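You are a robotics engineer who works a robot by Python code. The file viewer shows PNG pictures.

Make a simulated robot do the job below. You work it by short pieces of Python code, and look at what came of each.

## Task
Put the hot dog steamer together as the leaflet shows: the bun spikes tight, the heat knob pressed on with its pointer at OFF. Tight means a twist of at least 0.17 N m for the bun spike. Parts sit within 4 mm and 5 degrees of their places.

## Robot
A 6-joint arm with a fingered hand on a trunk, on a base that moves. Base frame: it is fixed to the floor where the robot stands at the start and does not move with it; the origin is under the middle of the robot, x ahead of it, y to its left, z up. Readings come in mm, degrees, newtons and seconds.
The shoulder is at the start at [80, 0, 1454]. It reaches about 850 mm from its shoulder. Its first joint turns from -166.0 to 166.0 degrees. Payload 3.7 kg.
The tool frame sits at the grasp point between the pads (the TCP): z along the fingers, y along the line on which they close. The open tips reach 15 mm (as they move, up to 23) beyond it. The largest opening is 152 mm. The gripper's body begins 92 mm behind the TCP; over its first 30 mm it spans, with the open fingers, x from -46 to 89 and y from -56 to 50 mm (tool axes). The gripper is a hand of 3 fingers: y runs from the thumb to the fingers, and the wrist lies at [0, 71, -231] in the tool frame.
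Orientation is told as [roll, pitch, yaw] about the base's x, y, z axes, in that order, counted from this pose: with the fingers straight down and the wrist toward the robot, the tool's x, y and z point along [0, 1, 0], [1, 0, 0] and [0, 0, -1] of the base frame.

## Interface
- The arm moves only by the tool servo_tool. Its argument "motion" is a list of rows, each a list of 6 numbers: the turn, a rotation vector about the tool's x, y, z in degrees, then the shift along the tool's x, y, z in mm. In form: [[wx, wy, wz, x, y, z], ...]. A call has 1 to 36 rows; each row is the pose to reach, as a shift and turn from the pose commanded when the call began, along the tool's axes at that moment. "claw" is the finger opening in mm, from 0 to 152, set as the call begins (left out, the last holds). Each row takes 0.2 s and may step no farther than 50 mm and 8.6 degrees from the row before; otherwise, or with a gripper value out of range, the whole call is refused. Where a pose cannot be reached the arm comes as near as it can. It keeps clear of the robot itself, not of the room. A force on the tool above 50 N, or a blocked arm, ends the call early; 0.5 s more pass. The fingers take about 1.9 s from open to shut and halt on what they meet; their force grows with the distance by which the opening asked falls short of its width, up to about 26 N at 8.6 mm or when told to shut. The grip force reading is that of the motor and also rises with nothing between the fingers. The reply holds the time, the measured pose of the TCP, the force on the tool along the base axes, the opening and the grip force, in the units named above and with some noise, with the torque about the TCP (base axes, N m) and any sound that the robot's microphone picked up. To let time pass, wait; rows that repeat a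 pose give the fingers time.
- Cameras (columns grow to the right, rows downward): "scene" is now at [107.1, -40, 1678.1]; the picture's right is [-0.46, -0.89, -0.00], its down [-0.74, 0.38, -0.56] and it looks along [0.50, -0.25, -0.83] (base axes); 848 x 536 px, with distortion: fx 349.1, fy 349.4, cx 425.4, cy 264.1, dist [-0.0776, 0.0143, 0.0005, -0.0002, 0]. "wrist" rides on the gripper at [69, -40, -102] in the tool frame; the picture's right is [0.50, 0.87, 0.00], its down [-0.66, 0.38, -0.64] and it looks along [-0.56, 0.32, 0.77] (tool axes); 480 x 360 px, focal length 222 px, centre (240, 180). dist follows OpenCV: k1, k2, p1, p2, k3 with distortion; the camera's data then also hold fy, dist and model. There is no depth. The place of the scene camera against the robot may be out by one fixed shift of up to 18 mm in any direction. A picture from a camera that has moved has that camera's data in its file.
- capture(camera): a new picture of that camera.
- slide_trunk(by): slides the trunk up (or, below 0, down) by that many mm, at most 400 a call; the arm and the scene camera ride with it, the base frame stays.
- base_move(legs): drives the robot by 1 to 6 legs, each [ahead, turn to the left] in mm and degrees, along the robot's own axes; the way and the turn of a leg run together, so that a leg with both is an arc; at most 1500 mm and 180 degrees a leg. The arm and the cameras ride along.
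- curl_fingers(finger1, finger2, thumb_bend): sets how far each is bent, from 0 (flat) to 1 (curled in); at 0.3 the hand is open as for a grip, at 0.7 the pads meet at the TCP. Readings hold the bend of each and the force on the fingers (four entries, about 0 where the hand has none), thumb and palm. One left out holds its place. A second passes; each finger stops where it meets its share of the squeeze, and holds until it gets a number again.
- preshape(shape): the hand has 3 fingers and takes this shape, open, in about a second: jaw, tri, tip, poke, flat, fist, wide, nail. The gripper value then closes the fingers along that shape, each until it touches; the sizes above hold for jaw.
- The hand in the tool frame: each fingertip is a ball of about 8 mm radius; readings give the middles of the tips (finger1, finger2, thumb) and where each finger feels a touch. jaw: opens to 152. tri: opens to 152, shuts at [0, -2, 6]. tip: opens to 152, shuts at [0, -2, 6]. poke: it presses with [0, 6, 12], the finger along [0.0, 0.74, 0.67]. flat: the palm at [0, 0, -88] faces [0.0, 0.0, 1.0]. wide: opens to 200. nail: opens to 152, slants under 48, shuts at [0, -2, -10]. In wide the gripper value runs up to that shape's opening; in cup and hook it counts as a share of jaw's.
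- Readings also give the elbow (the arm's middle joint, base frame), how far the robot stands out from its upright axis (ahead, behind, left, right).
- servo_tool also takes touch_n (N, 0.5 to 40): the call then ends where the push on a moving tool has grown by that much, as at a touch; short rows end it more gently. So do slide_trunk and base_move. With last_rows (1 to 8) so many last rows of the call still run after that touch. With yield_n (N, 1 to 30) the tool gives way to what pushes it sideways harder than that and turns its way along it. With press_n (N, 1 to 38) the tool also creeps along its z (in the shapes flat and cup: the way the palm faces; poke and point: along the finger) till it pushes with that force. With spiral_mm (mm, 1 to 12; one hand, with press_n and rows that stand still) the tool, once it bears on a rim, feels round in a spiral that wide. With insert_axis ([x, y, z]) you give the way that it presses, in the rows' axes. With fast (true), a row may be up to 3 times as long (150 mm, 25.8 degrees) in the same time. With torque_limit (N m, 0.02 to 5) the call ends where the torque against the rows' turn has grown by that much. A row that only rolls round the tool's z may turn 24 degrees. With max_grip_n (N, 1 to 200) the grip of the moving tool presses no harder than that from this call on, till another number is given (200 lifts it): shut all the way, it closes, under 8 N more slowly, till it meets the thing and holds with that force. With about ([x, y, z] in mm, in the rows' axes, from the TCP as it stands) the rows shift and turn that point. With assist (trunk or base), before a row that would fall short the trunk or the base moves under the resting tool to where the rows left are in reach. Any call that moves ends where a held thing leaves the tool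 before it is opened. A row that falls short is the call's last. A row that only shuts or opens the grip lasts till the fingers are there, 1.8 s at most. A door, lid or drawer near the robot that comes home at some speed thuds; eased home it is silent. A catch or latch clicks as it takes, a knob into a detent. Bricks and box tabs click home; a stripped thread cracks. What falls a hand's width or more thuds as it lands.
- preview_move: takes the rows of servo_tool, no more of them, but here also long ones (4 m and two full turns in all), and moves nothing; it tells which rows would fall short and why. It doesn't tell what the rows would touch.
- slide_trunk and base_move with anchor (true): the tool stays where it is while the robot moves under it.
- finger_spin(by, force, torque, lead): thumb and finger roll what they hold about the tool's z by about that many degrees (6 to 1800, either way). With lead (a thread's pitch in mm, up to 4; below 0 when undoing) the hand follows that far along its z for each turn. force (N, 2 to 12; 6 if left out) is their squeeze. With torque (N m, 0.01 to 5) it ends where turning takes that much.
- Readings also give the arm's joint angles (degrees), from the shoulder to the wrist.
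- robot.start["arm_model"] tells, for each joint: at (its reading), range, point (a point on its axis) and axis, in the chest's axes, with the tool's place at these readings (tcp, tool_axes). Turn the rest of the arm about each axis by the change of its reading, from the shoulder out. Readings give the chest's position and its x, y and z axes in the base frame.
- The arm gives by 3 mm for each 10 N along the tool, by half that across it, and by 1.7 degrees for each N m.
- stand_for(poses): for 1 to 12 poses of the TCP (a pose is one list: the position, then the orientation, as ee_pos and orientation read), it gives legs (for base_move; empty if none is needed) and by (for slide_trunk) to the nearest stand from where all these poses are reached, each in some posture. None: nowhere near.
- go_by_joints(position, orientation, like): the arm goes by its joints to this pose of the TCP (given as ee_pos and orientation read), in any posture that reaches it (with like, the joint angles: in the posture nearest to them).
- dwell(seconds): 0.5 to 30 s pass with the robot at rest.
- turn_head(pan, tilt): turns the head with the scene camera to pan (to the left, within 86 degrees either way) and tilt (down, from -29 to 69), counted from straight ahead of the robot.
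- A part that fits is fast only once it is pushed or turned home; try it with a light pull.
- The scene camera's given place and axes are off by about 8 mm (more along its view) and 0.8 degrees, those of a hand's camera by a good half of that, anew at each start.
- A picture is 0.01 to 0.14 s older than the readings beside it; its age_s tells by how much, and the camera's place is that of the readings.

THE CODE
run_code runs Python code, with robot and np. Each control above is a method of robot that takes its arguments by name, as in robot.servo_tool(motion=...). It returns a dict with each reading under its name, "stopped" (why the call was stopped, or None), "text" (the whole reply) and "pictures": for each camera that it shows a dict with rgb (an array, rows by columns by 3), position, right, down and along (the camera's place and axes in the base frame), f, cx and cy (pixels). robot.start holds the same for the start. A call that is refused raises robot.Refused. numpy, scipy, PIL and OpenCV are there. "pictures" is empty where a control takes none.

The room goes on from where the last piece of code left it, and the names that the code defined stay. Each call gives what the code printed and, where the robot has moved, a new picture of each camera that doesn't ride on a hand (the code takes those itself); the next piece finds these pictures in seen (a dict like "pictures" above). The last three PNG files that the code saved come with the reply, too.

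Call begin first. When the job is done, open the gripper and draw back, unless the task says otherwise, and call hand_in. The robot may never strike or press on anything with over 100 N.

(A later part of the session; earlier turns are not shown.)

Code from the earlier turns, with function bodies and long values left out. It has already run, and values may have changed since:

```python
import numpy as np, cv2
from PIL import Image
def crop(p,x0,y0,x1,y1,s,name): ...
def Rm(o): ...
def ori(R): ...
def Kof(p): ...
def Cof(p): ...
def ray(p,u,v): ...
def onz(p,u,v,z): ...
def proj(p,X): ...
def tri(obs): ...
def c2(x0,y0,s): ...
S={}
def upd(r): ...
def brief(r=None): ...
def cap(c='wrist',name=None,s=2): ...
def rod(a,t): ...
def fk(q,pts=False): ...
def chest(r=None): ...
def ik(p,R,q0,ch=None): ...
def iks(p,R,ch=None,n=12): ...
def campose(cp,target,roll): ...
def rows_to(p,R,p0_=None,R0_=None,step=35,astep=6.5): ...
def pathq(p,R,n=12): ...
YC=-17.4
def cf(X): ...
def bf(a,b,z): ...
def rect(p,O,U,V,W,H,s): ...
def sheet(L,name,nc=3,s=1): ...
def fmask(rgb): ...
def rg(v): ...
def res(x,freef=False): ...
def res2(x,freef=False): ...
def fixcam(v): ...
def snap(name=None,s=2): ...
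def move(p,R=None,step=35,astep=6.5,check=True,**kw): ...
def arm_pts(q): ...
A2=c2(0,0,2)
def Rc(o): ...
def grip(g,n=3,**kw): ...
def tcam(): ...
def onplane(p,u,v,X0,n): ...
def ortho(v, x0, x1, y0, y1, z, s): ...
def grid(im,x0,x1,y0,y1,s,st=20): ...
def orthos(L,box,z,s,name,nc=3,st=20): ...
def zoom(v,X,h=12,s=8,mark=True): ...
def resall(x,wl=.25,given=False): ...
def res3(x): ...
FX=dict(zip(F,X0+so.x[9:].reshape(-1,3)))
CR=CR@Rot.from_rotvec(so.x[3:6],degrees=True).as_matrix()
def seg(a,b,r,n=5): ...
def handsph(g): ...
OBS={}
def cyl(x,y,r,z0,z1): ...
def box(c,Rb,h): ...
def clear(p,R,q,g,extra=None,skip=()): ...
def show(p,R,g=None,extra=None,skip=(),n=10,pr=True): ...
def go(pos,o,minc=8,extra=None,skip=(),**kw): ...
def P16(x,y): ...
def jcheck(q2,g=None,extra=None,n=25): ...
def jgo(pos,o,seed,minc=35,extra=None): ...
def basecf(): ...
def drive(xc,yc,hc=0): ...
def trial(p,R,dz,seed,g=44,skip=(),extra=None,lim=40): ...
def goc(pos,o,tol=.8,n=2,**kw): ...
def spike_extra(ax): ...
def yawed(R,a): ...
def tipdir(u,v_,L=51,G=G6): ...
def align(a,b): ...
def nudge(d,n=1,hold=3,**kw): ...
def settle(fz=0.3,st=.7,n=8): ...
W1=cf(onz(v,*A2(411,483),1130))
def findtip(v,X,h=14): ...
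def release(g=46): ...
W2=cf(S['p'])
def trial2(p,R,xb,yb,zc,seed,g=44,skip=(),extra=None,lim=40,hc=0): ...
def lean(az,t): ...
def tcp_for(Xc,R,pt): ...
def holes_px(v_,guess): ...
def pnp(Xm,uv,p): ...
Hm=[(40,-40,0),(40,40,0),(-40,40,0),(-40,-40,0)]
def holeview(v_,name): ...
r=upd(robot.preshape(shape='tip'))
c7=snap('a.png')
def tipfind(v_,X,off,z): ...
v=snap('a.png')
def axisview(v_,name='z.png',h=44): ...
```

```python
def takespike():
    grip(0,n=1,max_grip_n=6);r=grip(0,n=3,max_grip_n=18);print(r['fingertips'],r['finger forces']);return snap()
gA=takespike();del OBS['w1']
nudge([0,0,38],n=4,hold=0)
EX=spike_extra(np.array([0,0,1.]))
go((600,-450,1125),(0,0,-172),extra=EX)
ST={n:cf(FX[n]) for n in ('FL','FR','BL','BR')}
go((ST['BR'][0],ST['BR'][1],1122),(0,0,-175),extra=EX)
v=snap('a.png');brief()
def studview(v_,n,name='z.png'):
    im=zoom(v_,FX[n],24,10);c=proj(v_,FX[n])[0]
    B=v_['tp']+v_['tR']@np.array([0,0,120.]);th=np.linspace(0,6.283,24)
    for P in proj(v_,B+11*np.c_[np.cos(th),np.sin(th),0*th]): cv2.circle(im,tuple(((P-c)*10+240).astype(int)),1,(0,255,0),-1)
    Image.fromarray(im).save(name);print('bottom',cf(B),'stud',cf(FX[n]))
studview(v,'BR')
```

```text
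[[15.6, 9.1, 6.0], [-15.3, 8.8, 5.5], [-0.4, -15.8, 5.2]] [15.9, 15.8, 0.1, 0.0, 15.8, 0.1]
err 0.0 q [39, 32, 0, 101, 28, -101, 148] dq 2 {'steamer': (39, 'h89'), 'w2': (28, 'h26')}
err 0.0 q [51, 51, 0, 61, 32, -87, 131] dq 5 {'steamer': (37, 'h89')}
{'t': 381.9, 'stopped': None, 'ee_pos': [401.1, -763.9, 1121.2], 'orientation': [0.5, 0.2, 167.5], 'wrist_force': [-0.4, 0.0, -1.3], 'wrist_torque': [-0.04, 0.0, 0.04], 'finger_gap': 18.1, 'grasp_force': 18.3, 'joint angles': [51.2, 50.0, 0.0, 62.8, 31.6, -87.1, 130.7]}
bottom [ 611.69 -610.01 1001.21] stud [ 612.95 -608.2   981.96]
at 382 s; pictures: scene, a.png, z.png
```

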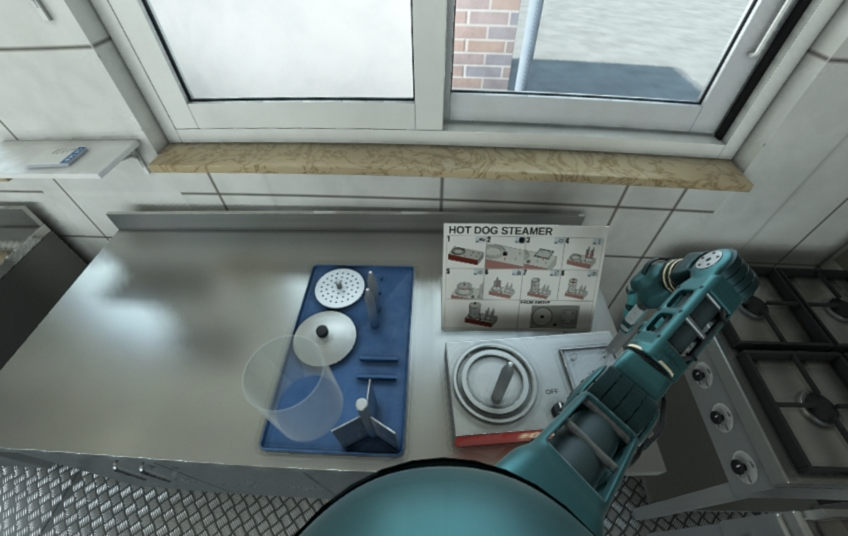

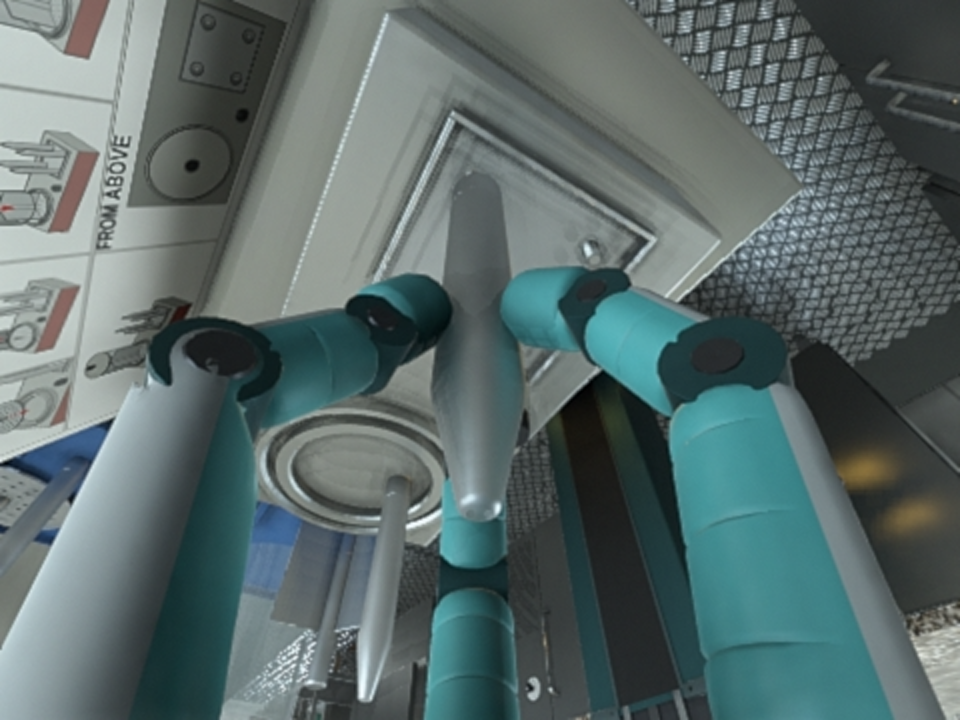

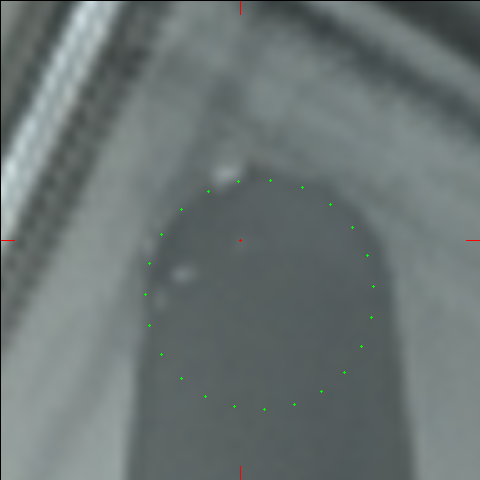

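```python
Image.fromarray(zoom(v,FX['FR'],14,10)).save('z.png')
print(cf(onz(v,*A2(592,252),983)),ST['FR'])
```

```text
[ 536.05 -617.46  983.  ] [ 532.62 -615.46  982.95]
at 382 s; pictures: z.png
```

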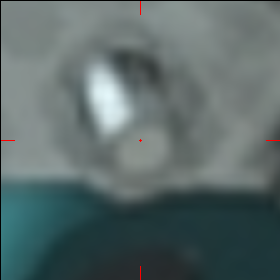

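```python
def correction(v_,n,ref,offref,offbot):
    dref=onz(v_,*(proj(v_,FX[ref])[0]+offref),FX[ref][2])-FX[ref]
    B=v_['tp']+v_['tR']@np.array([0,0,120.]);Bm=onz(v_,*(proj(v_,B)[0]+offbot),B[2])
    d=FX[n]+dref-Bm;print('dref',cf(dref),'dbot',cf(Bm-B),'move',cf(d));return d
d=correction(v,'BR','FR',[.3,1.0],[.7,-.7])
nudge([d[0],d[1],-14],n=3,hold=2);print(cf(S['p']))
r=nudge([0,0,-18],n=18,hold=0,touch_n=2);print(cf(S['p']),r['wrist_force'],r['wrist_torque'])
v=snap('a.png');print(S['r']['mean force'],cf(S['p']))
```

```text
dref [-1.17  0.71  0.  ] dbot [-0.17 -0.93  0.  ] move [  0.26   3.45 -19.24]
[ 612.33 -605.29 1107.5 ]
STOPPED stopped in row 18: the force on the tool changed by as much as was asked; the commanded pose now lies on the row's line, as far along as the tool got
[ 613.66 -606.86 1090.3 ] [1.5, -1.5, -1.5] [-0.01, 0.03, 0.05]
[1.32, -2.51, -1.81] [ 613.6  -606.67 1090.3 ]
at 388 s; pictures: scene, a.png
```

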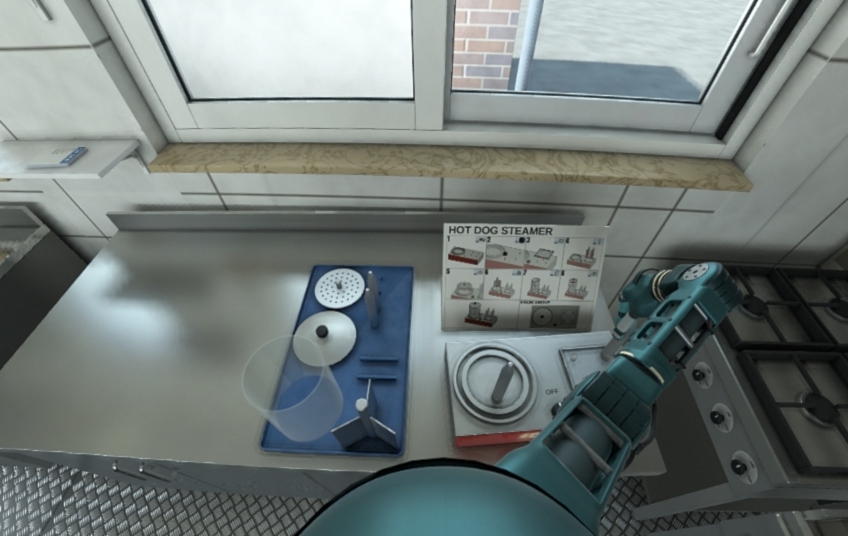

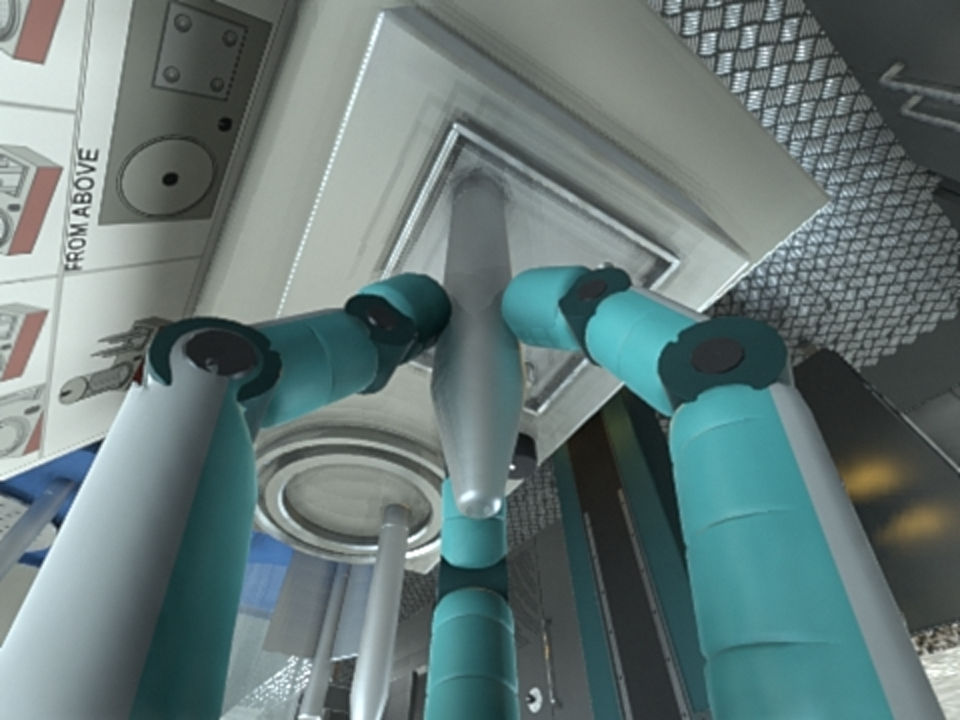

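```python
def unload(n=4,fz=None):
    for k in range(n):
        f=np.array(S['r'].get('mean force',S['r']['wrist_force']))
        if np.hypot(*f[:2])<.9: break
        r=nudge(np.r_[f[:2]*.3,0]);print(cf(S['p']),r['mean force'],r['wrist_torque'])
unload()
r=nudge([0,0,-.7]);print(cf(S['p']),r['mean force'])
r=upd(robot.finger_spin(by=720,force=8,torque=0.22,lead=1.25));print(r['text'])
print(cf(S['p']));v=snap('a.png')
```

```text
[ 613.72 -606.74 1090.2 ] [1.2, -2.35, -1.68] [-0.02, 0.03, 0.03]
[ 613.85 -606.8  1090.3 ] [-0.32, -1.69, -3.42] [0.03, 0.02, 0.03]
[ 613.72 -607.05 1090.3 ] [1.24, -0.23, -2.7] [0.01, 0.02, 0.05]
[ 613.69 -606.96 1090.3 ] [1.54, -1.43, -4.12] [0.0, 0.02, 0.01]
[ 613.72 -607.05 1090.1 ] [1.75, -0.22, -2.24]
t: 458.6
ee_pos: [401.7, -761.7, 1087.2]
orientation: [-0.5, 0.1, 147.4]
wrist_force: [-0.6, -0.2, 0.0]
mean force: [-0.12, 0.05, -0.41]
wrist_torque: [0.02, -0.03, 0.01]
finger_gap: 27.0
grasp_force: 0.1
shape: tip
bend: [0.63, 0.63, 0.63]
finger forces: [0.0, 0.0, 0.0, 0.1, 0.1, 0.0]
fingertips: [[19.3, 10.4, 6.7], [-19.5, 10.2, 5.9], [-0.3, -22.0, 6.2]]
joint angles: [49.4, 45.2, 0.0, 65.3, 21.4, -76.4, 148.6]
elbow: [236.0, -492.5, 1261.0]
trunk travel left (down, up): [-836.0, 4.0]
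robot x, y, heading: [48.8, -222.5, -16.2]
stands out: [557.0, 268.0, 304.0, 524.0]
chest position: [47.6, -226.8, 1475.5]
chest axes: [[0.9608, -0.2774, 0.0], [0.2774, 0.9608, 0.0002], [0.0, -0.0002, 1.0]]
head pan, tilt: [0.0, 48.0]
fingers rolled: 300.0
strokes: 9
[ 611.1  -606.72 1087.2 ]
at 459 s; pictures: scene, a.png
```

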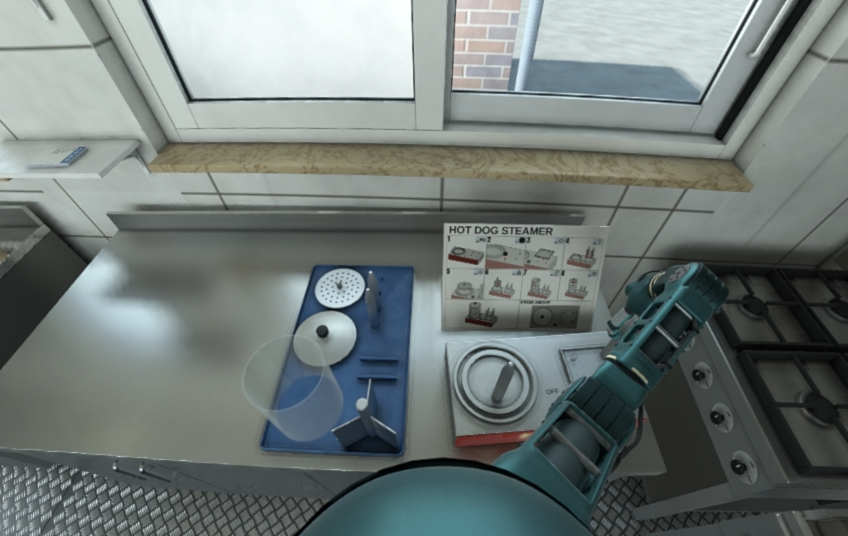

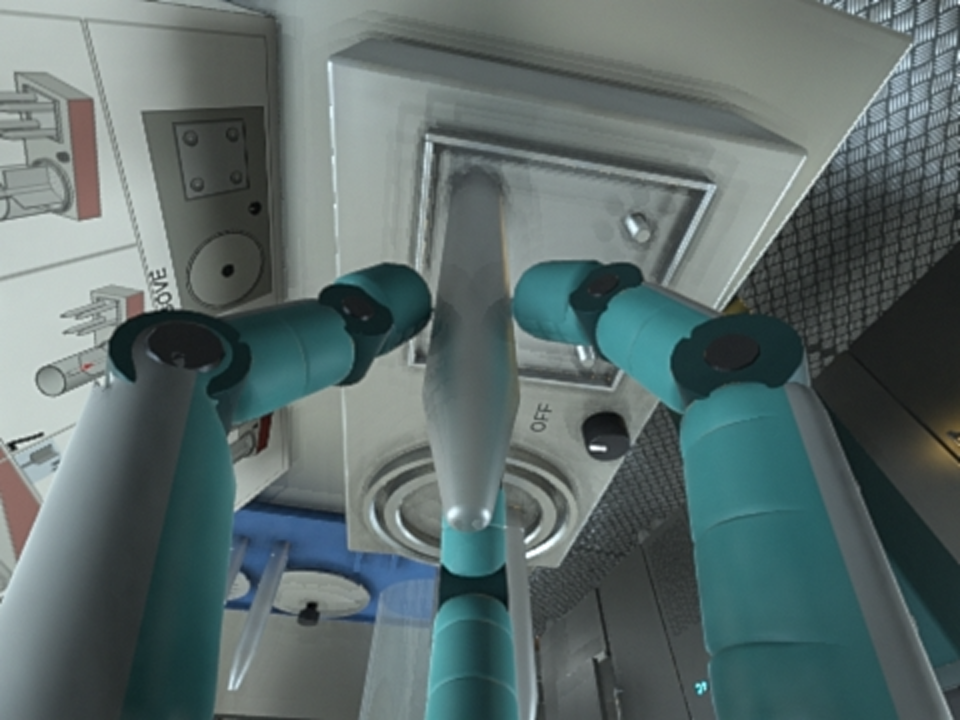

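```python
q=np.array(S['r']['joint angles'])
for psi in range(-225,-125,10):
    qq,e=ik(S['p'],Rc([0,0,psi]),q);print(psi,qq.round(),round(e))
def tipz(v_):
    # darkest-to-brightest cue is unreliable, so only crop for viewing
    return v_['rgb'][215:285,200:272]
tA=[v]
r=upd(robot.finger_spin(by=720,force=8,torque=0.22,lead=1.25));print(r['stopped'],r['text'][-120:],r['t'])
print(cf(S['p']),ori(S['R']));v=snap('a.png');tA.append(v)
sheet([tipz(x) for x in tA],'b.png',2,6)
```

```text
-225 [ 47.  43.   0.  69.   6. -72. 172.] 27
-215 [ 47.  43.   0.  70.   7. -73. 170.] 0
-205 [ 48.  44.   0.  68.  14. -74. 159.] 0
-195 [ 49.  45.   0.  66.  21. -77. 148.] 0
-185 [ 50.  46.   0.  63.  27. -79. 138.] 0
-175 [ 51.  48.   0.  58.  32. -82. 128.] 0
-165 [ 52.  51.   0.  53.  36. -86. 118.] 0
-155 [ 52.  54.   0.  46.  39. -89. 107.] 0
-145 [ 52.  59.   0.  36.  40. -92.  96.] 0
-135 [ 52.  69.   0.  14.  40. -88.  81.] 0
None .2774, 0.0], [0.2774, 0.9608, 0.0001], [0.0, -0.0001, 1.0]]
head pan, tilt: [0.0, 48.0]
fingers rolled: 280.0
strokes: 9 523.8
[ 612.6  -607.51 1083.8 ] [ -1.4  -0.7 146.8]
at 524 s; pictures: scene, a.png, b.png
```

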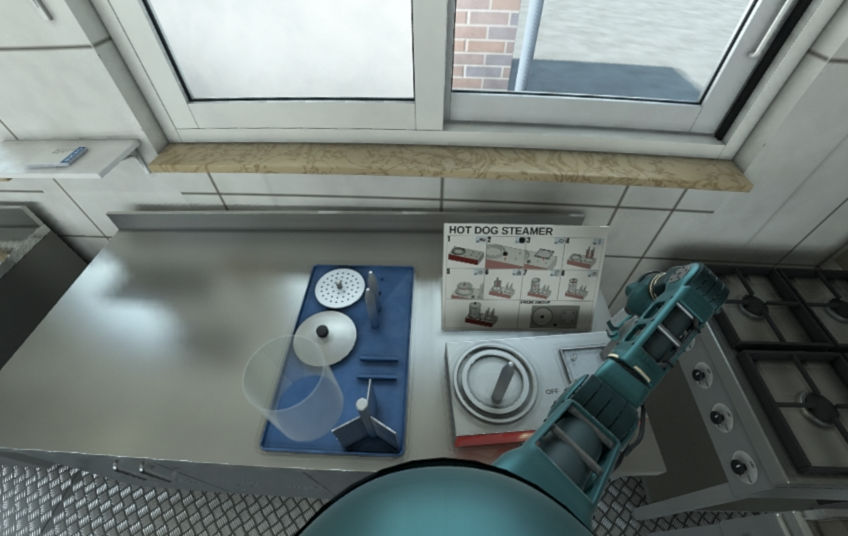

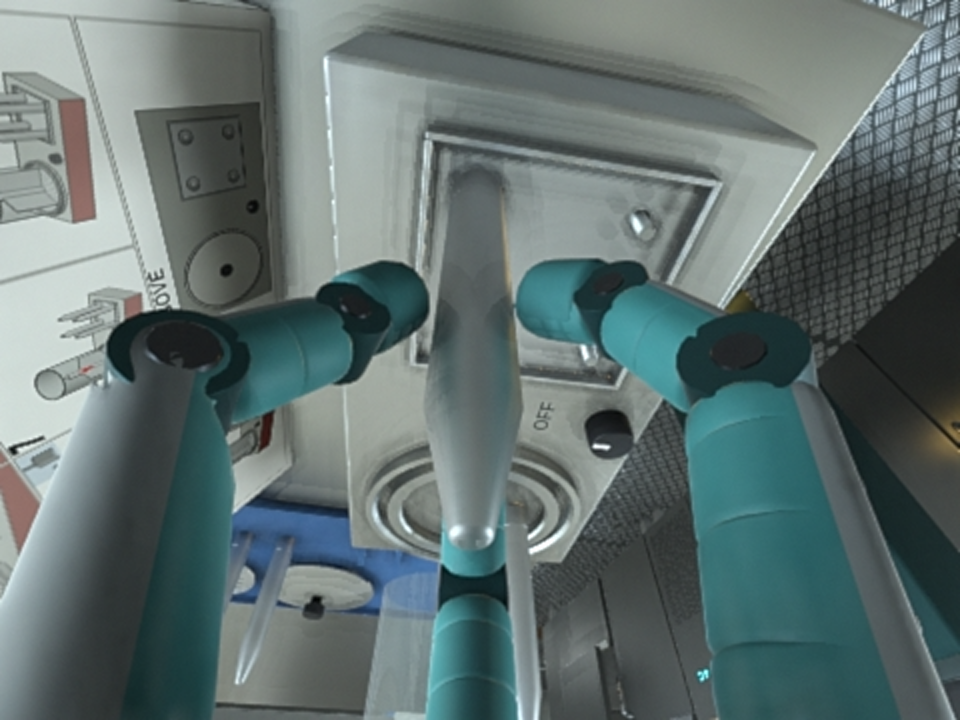

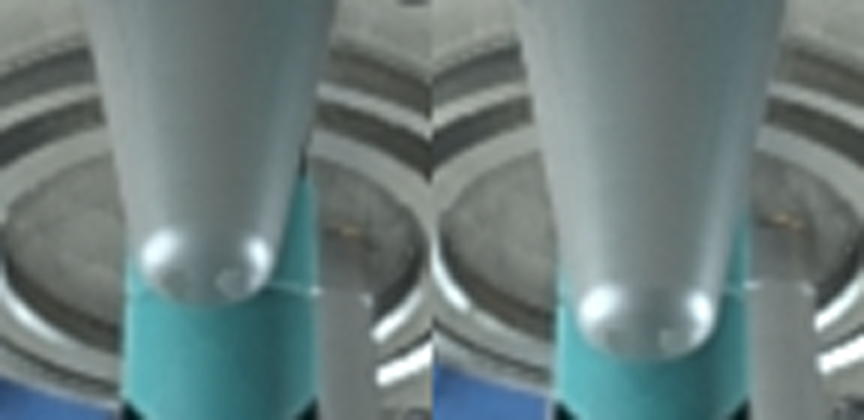

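```python
def spikepos(v_,uv,h):
    return onplane(tcam(),*uv,[0,0,-h],np.array([0,0,1.]))
grip(34,n=1)
SP=np.array([612.6,-607.4,1090])
move(bf(*SP),Rc([0,0,-195]),check=False);move(bf(*SP),Rc([0,0,-157]),check=False)
vb=snap();axisview(vb)
r=grip(0,n=2,max_grip_n=8);r=grip(0,n=4,max_grip_n=18);print(r['fingertips'],r['finger forces'],r['mean force'],r['wrist_torque'])
for k in range(3):
    r=nudge([0,0,.8]);print(cf(S['p']),r['mean force'],r['wrist_torque'])
r=nudge([0,0,-2.4]);print(cf(S['p']),r['mean force'],r['wrist_torque'])
```

```text
[[14.2, 9.4, 4.6], [-16.4, 9.1, 5.8], [0.6, -16.5, 5.6]] [11.9, 11.0, 0.0, 0.0, 11.1, 0.1] [0.14, 0.13, -0.08] [-0.02, 0.01, 0.0]
[ 611.96 -608.13 1089.4 ] [-0.25, 0.94, -0.06] [-0.01, -0.01, -0.02]
[ 612.15 -608.07 1089.5 ] [-0.74, 2.25, -4.81] [0.03, 0.06, -0.02]
[ 612.15 -608.07 1089.5 ] [-0.76, 2.5, -5.06] [0.04, 0.02, -0.03]
[ 612.15 -608.07 1089.3 ] [-1.35, 2.4, -2.36] [0.01, 0.01, -0.04]
at 534 s; pictures: scene, z.png
```

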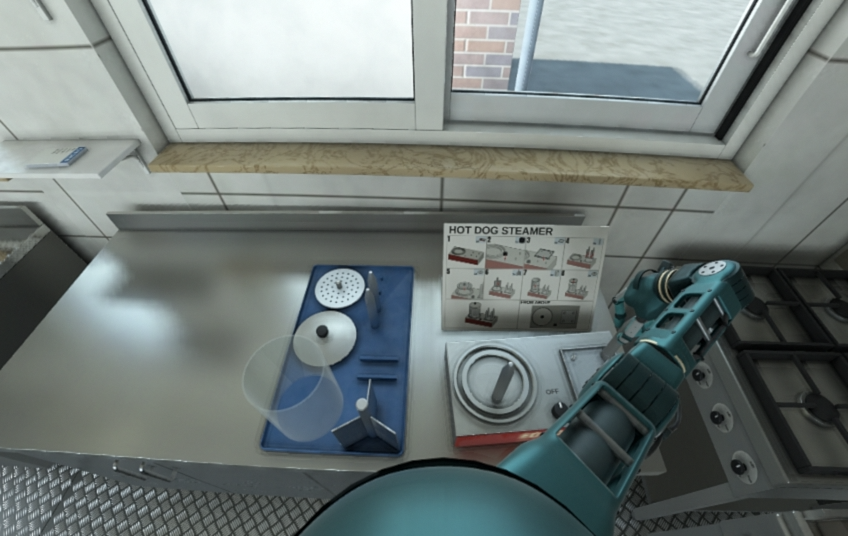

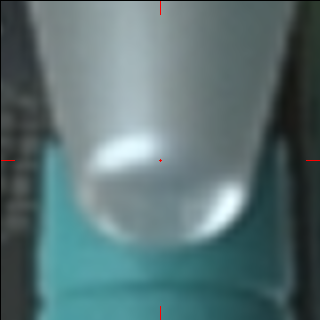

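```python
def tq(n=5):
    T=[];F_=[]
    for k in range(n):
        r=upd(robot.servo_tool(motion=[[0]*6]));T.append(r['wrist_torque']);F_.append(r['wrist_force'])
    return np.mean(T,0),np.mean(F_,0)
def psi_now(): return (ori(S['R'])[2]-YC)
def roll(deg,st=6,dz=0,**kw):
    n=int(np.ceil(abs(deg)/st));r=upd(robot.servo_tool(motion=[[0,0,deg*(k+1)/n,0,0,dz*(k+1)/n] for k in range(n)],**kw));return r
def stroke(SP,psi0,ang,gN=10,lim=.14):
    grip(32,n=2)
    move(bf(*SP),Rc([0,0,psi0]),check=False,astep=8)
    r=grip(0,n=4,max_grip_n=gN);p0_=psi_now()
    r=roll(ang,6,dz=.4,torque_limit=lim);st=r['stopped']
    T,F_=tq(3);print('turned',round((p0_-psi_now())%360,1),'T',T,'F',F_,'fing',np.round(S['r']['finger forces'],0)[[0,1,4]],st and st[:60], [l for l in r['text'].split('\n') if l.startswith('heard')])
    return st,T
for k in range(6):
    st,T=stroke(SP,-157,54)
    if st: break
grip(32,n=2);move(bf(*SP),Rc([0,0,-157]),check=False,astep=8);vc=snap()
sheet([np.vstack([tipz(x),x['rgb'][100:170,250:322]]) for x in (vb,vc)],'b.png',2,6)
```

```text
turned 53.6 T [-0.04  0.01  0.01] F [-0.5  -2.2   0.27] fing [10.  7.  9.] None []
turned 53.6 T [0.02 0.   0.05] F [0.6  2.8  0.43] fing [8. 8. 9.] None []
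turned 53.9 T [-0.01  0.02  0.03] F [-0.6  -1.93  0.3 ] fing [10.  7.  9.] None []
turned 53.8 T [ 0.02 -0.01 -0.  ] F [-0.6   0.57 -0.33] fing [6. 8. 6.] None []
turned 54.1 T [-0.08 -0.01  0.05] F [ 1.57 -2.43 -0.1 ] fing [ 9.  9. 10.] None []
turned 54.2 T [0.02 0.03 0.03] F [-2.3   1.   -0.07] fing [10. 10.  7.] None []
at 590 s; pictures: scene, b.png
```

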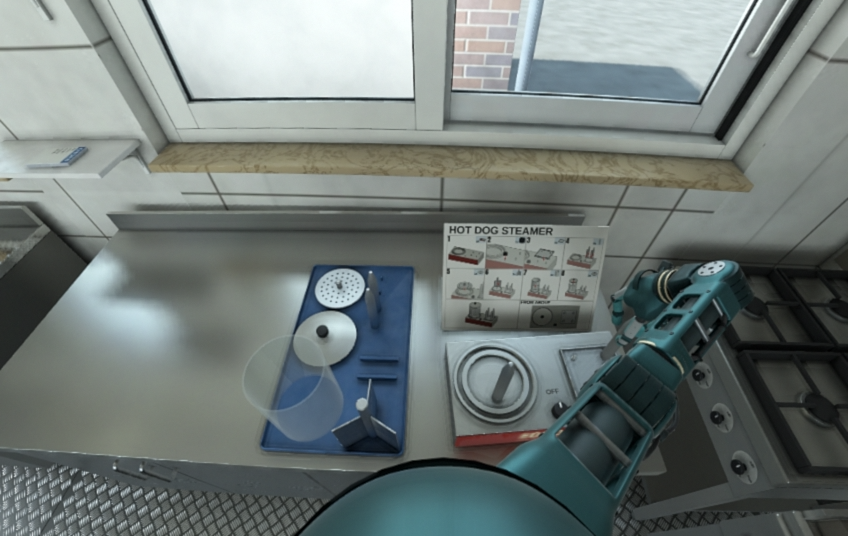

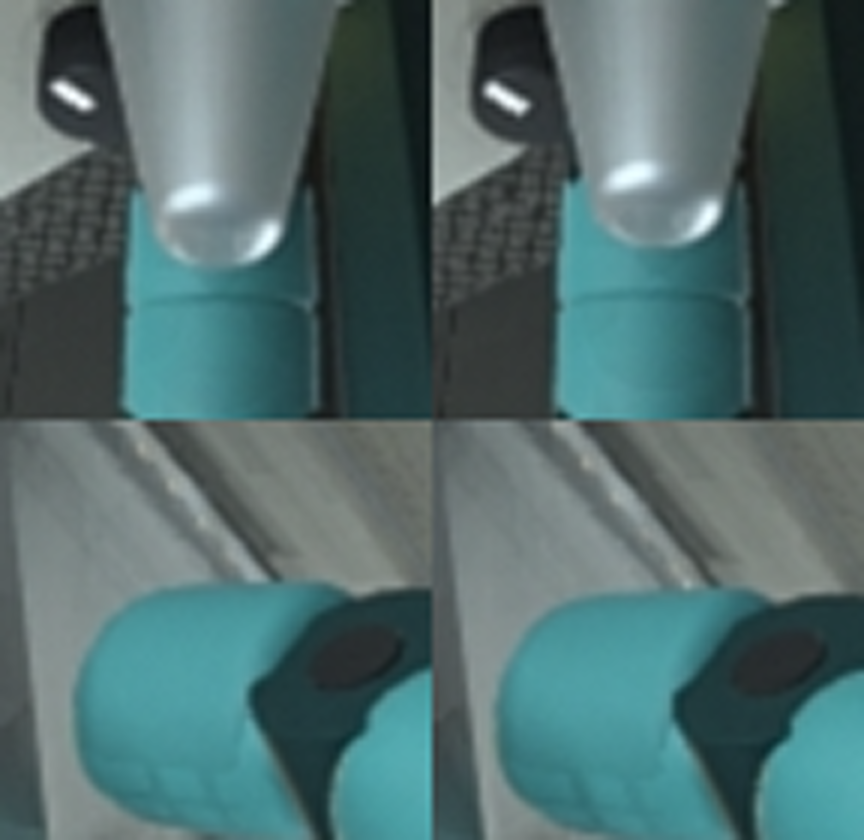

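```python
for k in range(10):
    st,T=stroke(SP,-157,54)
    if st: break
vd=snap('a.png');print(psi_now(),S['r']['wrist_torque'])
```

```text
turned 53.5 T [-0.01 -0.01  0.03] F [ 0.1  -0.53  0.43] fing [7. 7. 5.] None []
turned 53.9 T [-0.04  0.03  0.01] F [-0.37 -2.33  0.77] fing [10.  9.  8.] None []
turned 53.9 T [0.02 0.   0.01] F [-0.6  -2.77  0.77] fing [10.  9.  8.] None []
turned 53.7 T [0.03 0.02 0.03] F [ 0.5   0.1  -0.07] fing [9. 9. 8.] None []
turned 36.0 T [-0.01  0.04  0.1 ] F [-0.77 -0.27  0.33] fing [11. 10.  9.] stopped in row 7: the torque grew by the amount asked; the c []
167.0 [0.02, 0.01, 0.12]
at 632 s; pictures: scene, a.png
```

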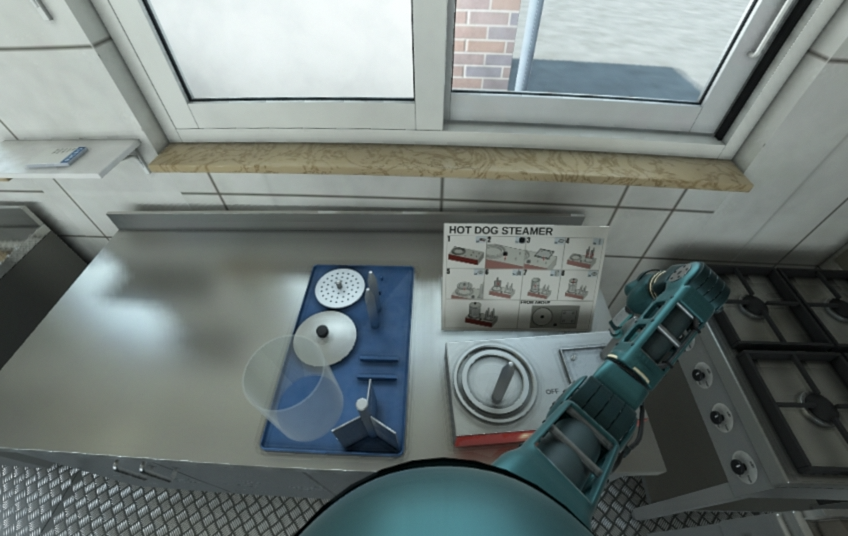

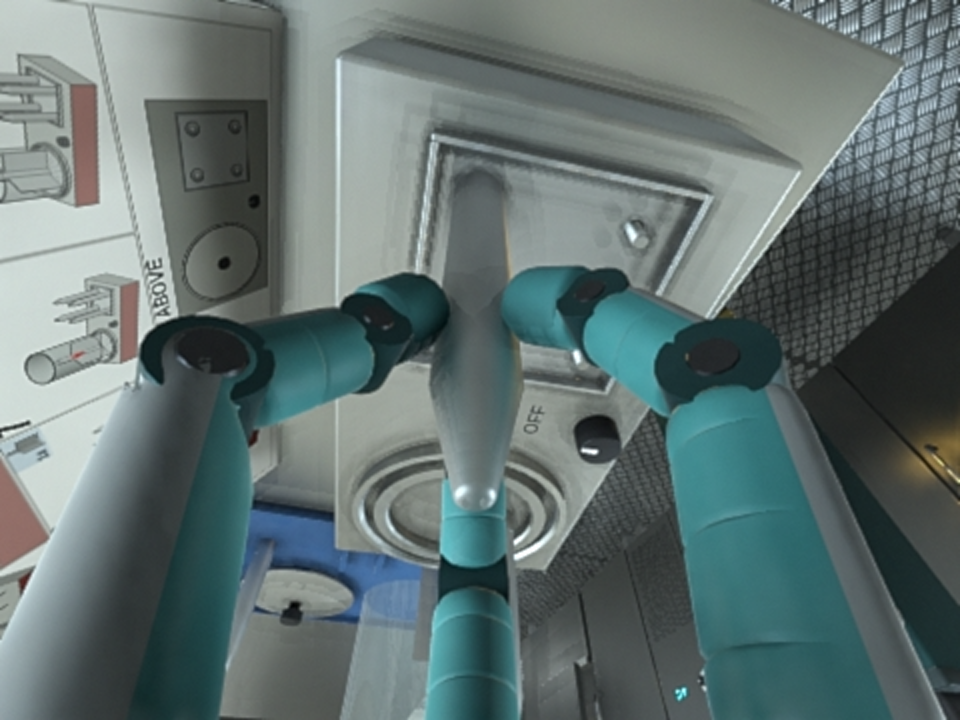

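```python
def tighten(goal=.245,st=2,n=9):
    r=grip(0,n=5,max_grip_n=22)
    for k in range(n):
        r=roll(st);T,F_=tq(5);print(round(psi_now(),1),'Tz',T[2].round(3),'F',F_,[l for l in r['text'].split('\n') if l.startswith('heard')])
        if T[2]>goal: return True
    return False
print(tighten())
```

```text
165.3 Tz 0.162 F [ 0.06 -0.44 -0.1 ] []
163.3 Tz 0.188 F [0.16 0.5  0.3 ] []
161.2 Tz 0.186 F [-0.4  -1.72  0.76] []
159.3 Tz 0.172 F [-0.56 -2.3   0.54] []
157.5 Tz 0.208 F [-0.56  0.94 -0.04] []
155.6 Tz 0.222 F [-0.42 -2.02  0.4 ] []
153.3 Tz 0.216 F [-0.24  0.1   0.98] []
151.7 Tz 0.238 F [-0.26 -2.08  0.9 ] []
149.3 Tz 0.244 F [-0.18 -1.9   0.56] []
False
at 671 s; pictures: scene
```

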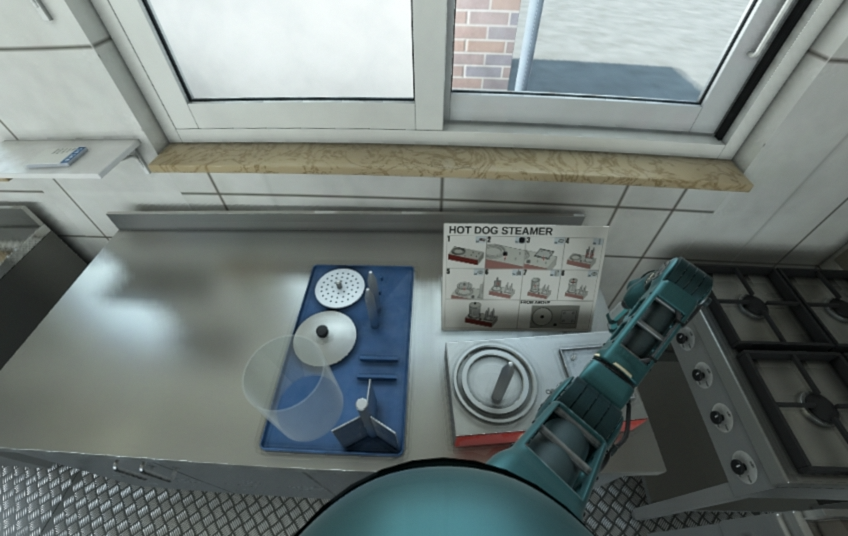

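```python
grip(0,n=2,max_grip_n=4);grip(46,n=3);print(tq(8))
nudge([0,0,30],n=2,hold=0)
go((612,-607,1168),lean(-44,5)@Rc([0,0,-195]),step=20)
OBS['BR']=cyl(*ST['BR'][:2],12,966,1133)
go((W2[0],W2[1],1168),lean(-24,10)@Rc([0,0,-178]))
v=snap('a.png');Image.fromarray(zoom(v,bf(W2[0],W2[1],1130.7),14,10)).save('z.png');brief()
```

```text
(array([ 0.  , -0.01, -0.01]), array([0.15, 0.15, 0.  ]))
err 0.0 q [49, 47, 0, 79, 21, -86, 152] dq 2 {}
err 0.0 q [32, 14, 0, 144, 23, -111, 163] dq 9 {'w2': (18, 'h31'), 'BR': (26, 'h15')}
{'t': 680.7, 'stopped': None, 'ee_pos': [390.1, -475.4, 1169.0], 'orientation': [4.3, 8.8, 164.6], 'wrist_force': [0.3, 0.3, 0.4], 'wrist_torque': [0.0, 0.0, 0.02], 'finger_gap': 44.1, 'grasp_force': 0.1, 'joint angles': [31.3, 14.8, 0.0, 143.6, 22.1, -111.4, 163.7]}
at 681 s; pictures: scene, a.png, z.png
```

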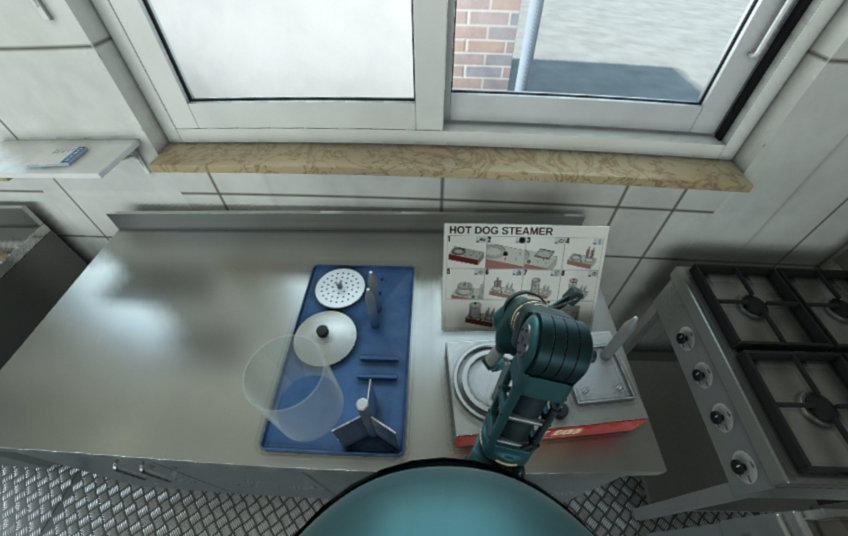

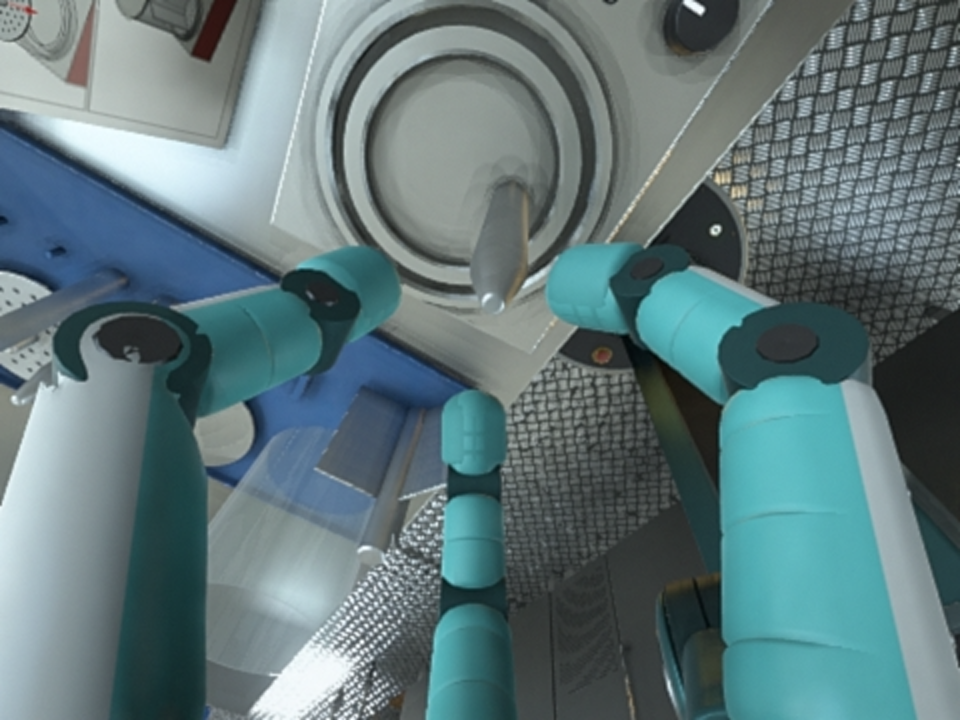

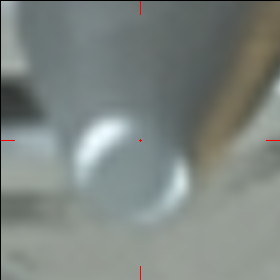

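```python
W2=tipfind(v,bf(W2[0],W2[1],1130.7),(132,170),1130.7);print(W2)
go((W2[0],W2[1],1125),lean(-24,3)@Rc([0,0,-180]),skip=('w2',),step=15)
go((W2[0],W2[1],1086),(0,0,-180),skip=('w2',),step=15)
v=snap('a.png');print(cf(S['p']));axisview(v)
```

```text
[ 511.16 -337.24 1130.7 ]
err 0.0 q [30, 12, 0, 136, 19, -108, 163] dq 1 {}
err 0.0 q [30, 8, 0, 130, 18, -102, 161] dq 1 {}
[ 512.72 -336.26 1086.5 ]
at 683 s; pictures: scene, a.png, z.png
```

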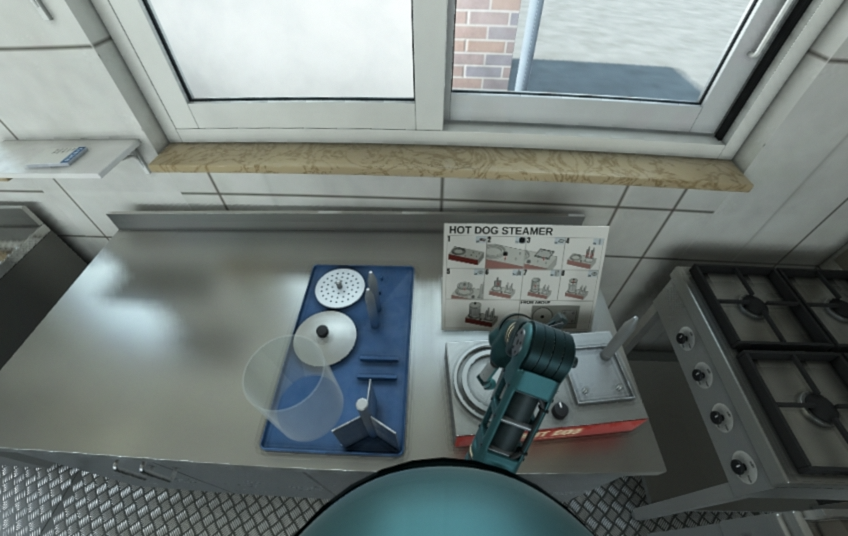

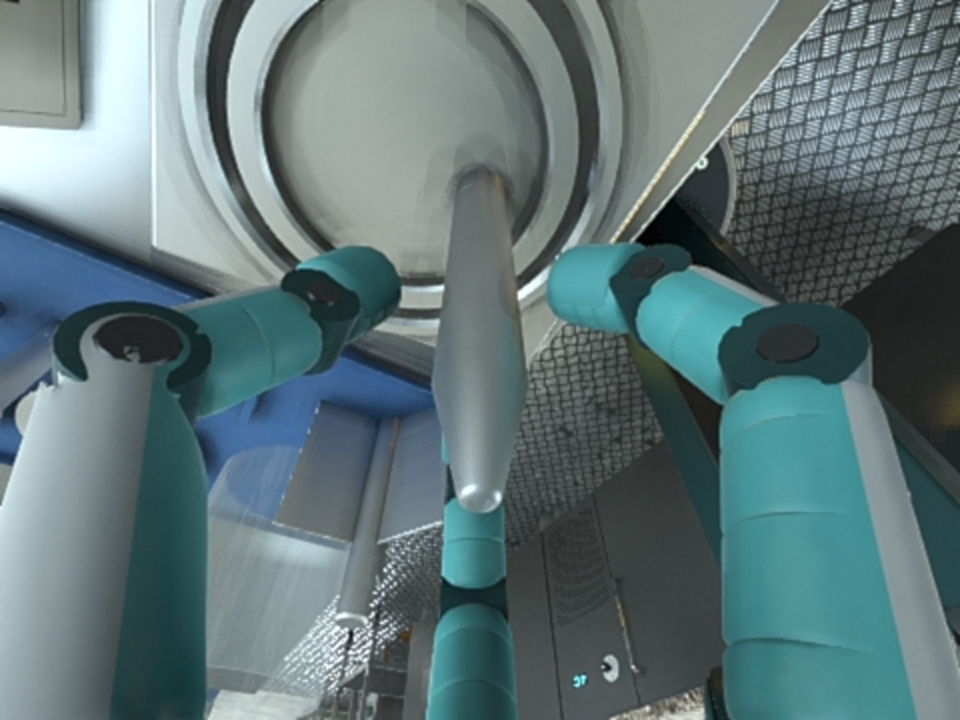

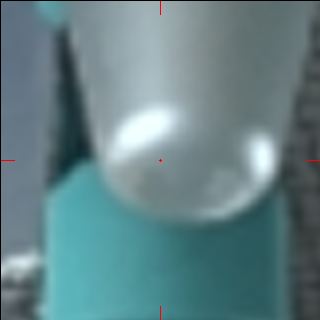

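```python
nudge(S['R']@CR[:,0]*1.3,hold=1)
gA=takespike();del OBS['w2']
nudge([0,0,38],n=4,hold=0)
go((535,-450,1125),(0,0,-185),extra=EX)
go((ST['FR'][0],ST['FR'][1],1122),(0,0,-200),extra=EX)
v=snap('a.png');brief();studview(v,'FR')
sheet([zoom(v,FX[n],14,10) for n in ('FL','BL')],'y.png',2)
```

```text
[[16.7, 10.6, 5.9], [-14.6, 8.9, 5.3], [0.1, -15.0, 4.3]] [10.5, 10.4, 0.0, 0.1, 10.6, 0.0]
err 0.0 q [43, 24, 0, 116, 23, -105, 157] dq 2 {'steamer': (38, 'h89')}
err 0.0 q [56, 39, 0, 86, 22, -90, 152] dq 4 {'steamer': (37, 'h89'), 'knob': (38, 'h89'), 'BR': (20, 'h41')}
{'t': 691.6, 'stopped': None, 'ee_pos': [324.0, -748.4, 1121.1], 'orientation': [0.1, 0.2, 142.7], 'wrist_force': [0.5, -0.2, -2.4], 'wrist_torque': [0.02, -0.01, -0.02], 'finger_gap': 20.1, 'grasp_force': 17.8, 'joint angles': [56.3, 38.9, 0.0, 85.9, 21.6, -90.0, 151.6]}
bottom [ 533.3 -617.6 1001.1] stud [ 532.62 -615.46  982.95]
at 692 s; pictures: scene, a.png, z.png, y.png
```

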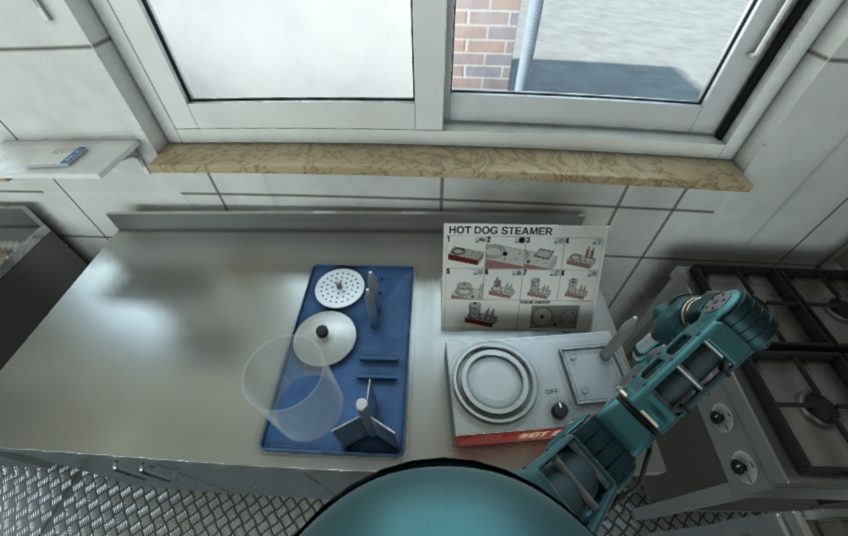

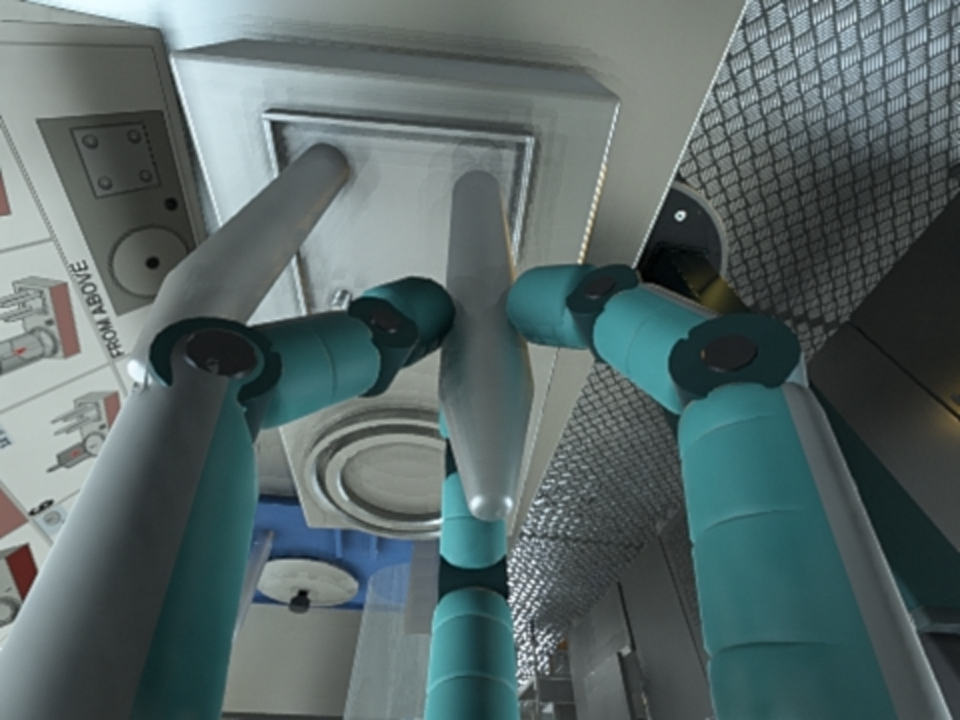

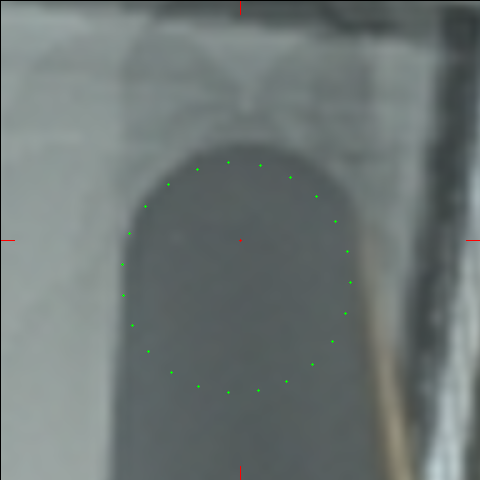

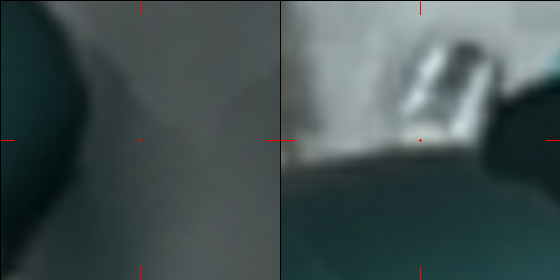

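```python
d=correction(v,'FR','BL',[.6,-.3],[.6,-1.3])
nudge([d[0],d[1],-14],n=3,hold=2);print(cf(S['p']))
r=nudge([0,0,-18],n=18,hold=0,touch_n=2);print(cf(S['p']),r['wrist_force'],r['wrist_torque'])
v=snap('a.png');print(S['r']['mean force'],cf(S['p']))
```

```text
dref [-0.74 -0.58  0.  ] dbot [-0.35 -1.32  0.  ] move [ -1.07   2.88 -18.15]
[ 532.45 -612.92 1108.9 ]
STOPPED stopped in row 18: the force on the tool changed by as much as was asked; the commanded pose now lies on the row's line, as far along as the tool got
[ 534.58 -614.35 1091.  ] [1.8, -1.3, -4.2] [-0.05, -0.02, 0.03]
[3.19, -2.37, -2.95] [ 534.48 -614.38 1091.  ]
at 697 s; pictures: scene, a.png
```

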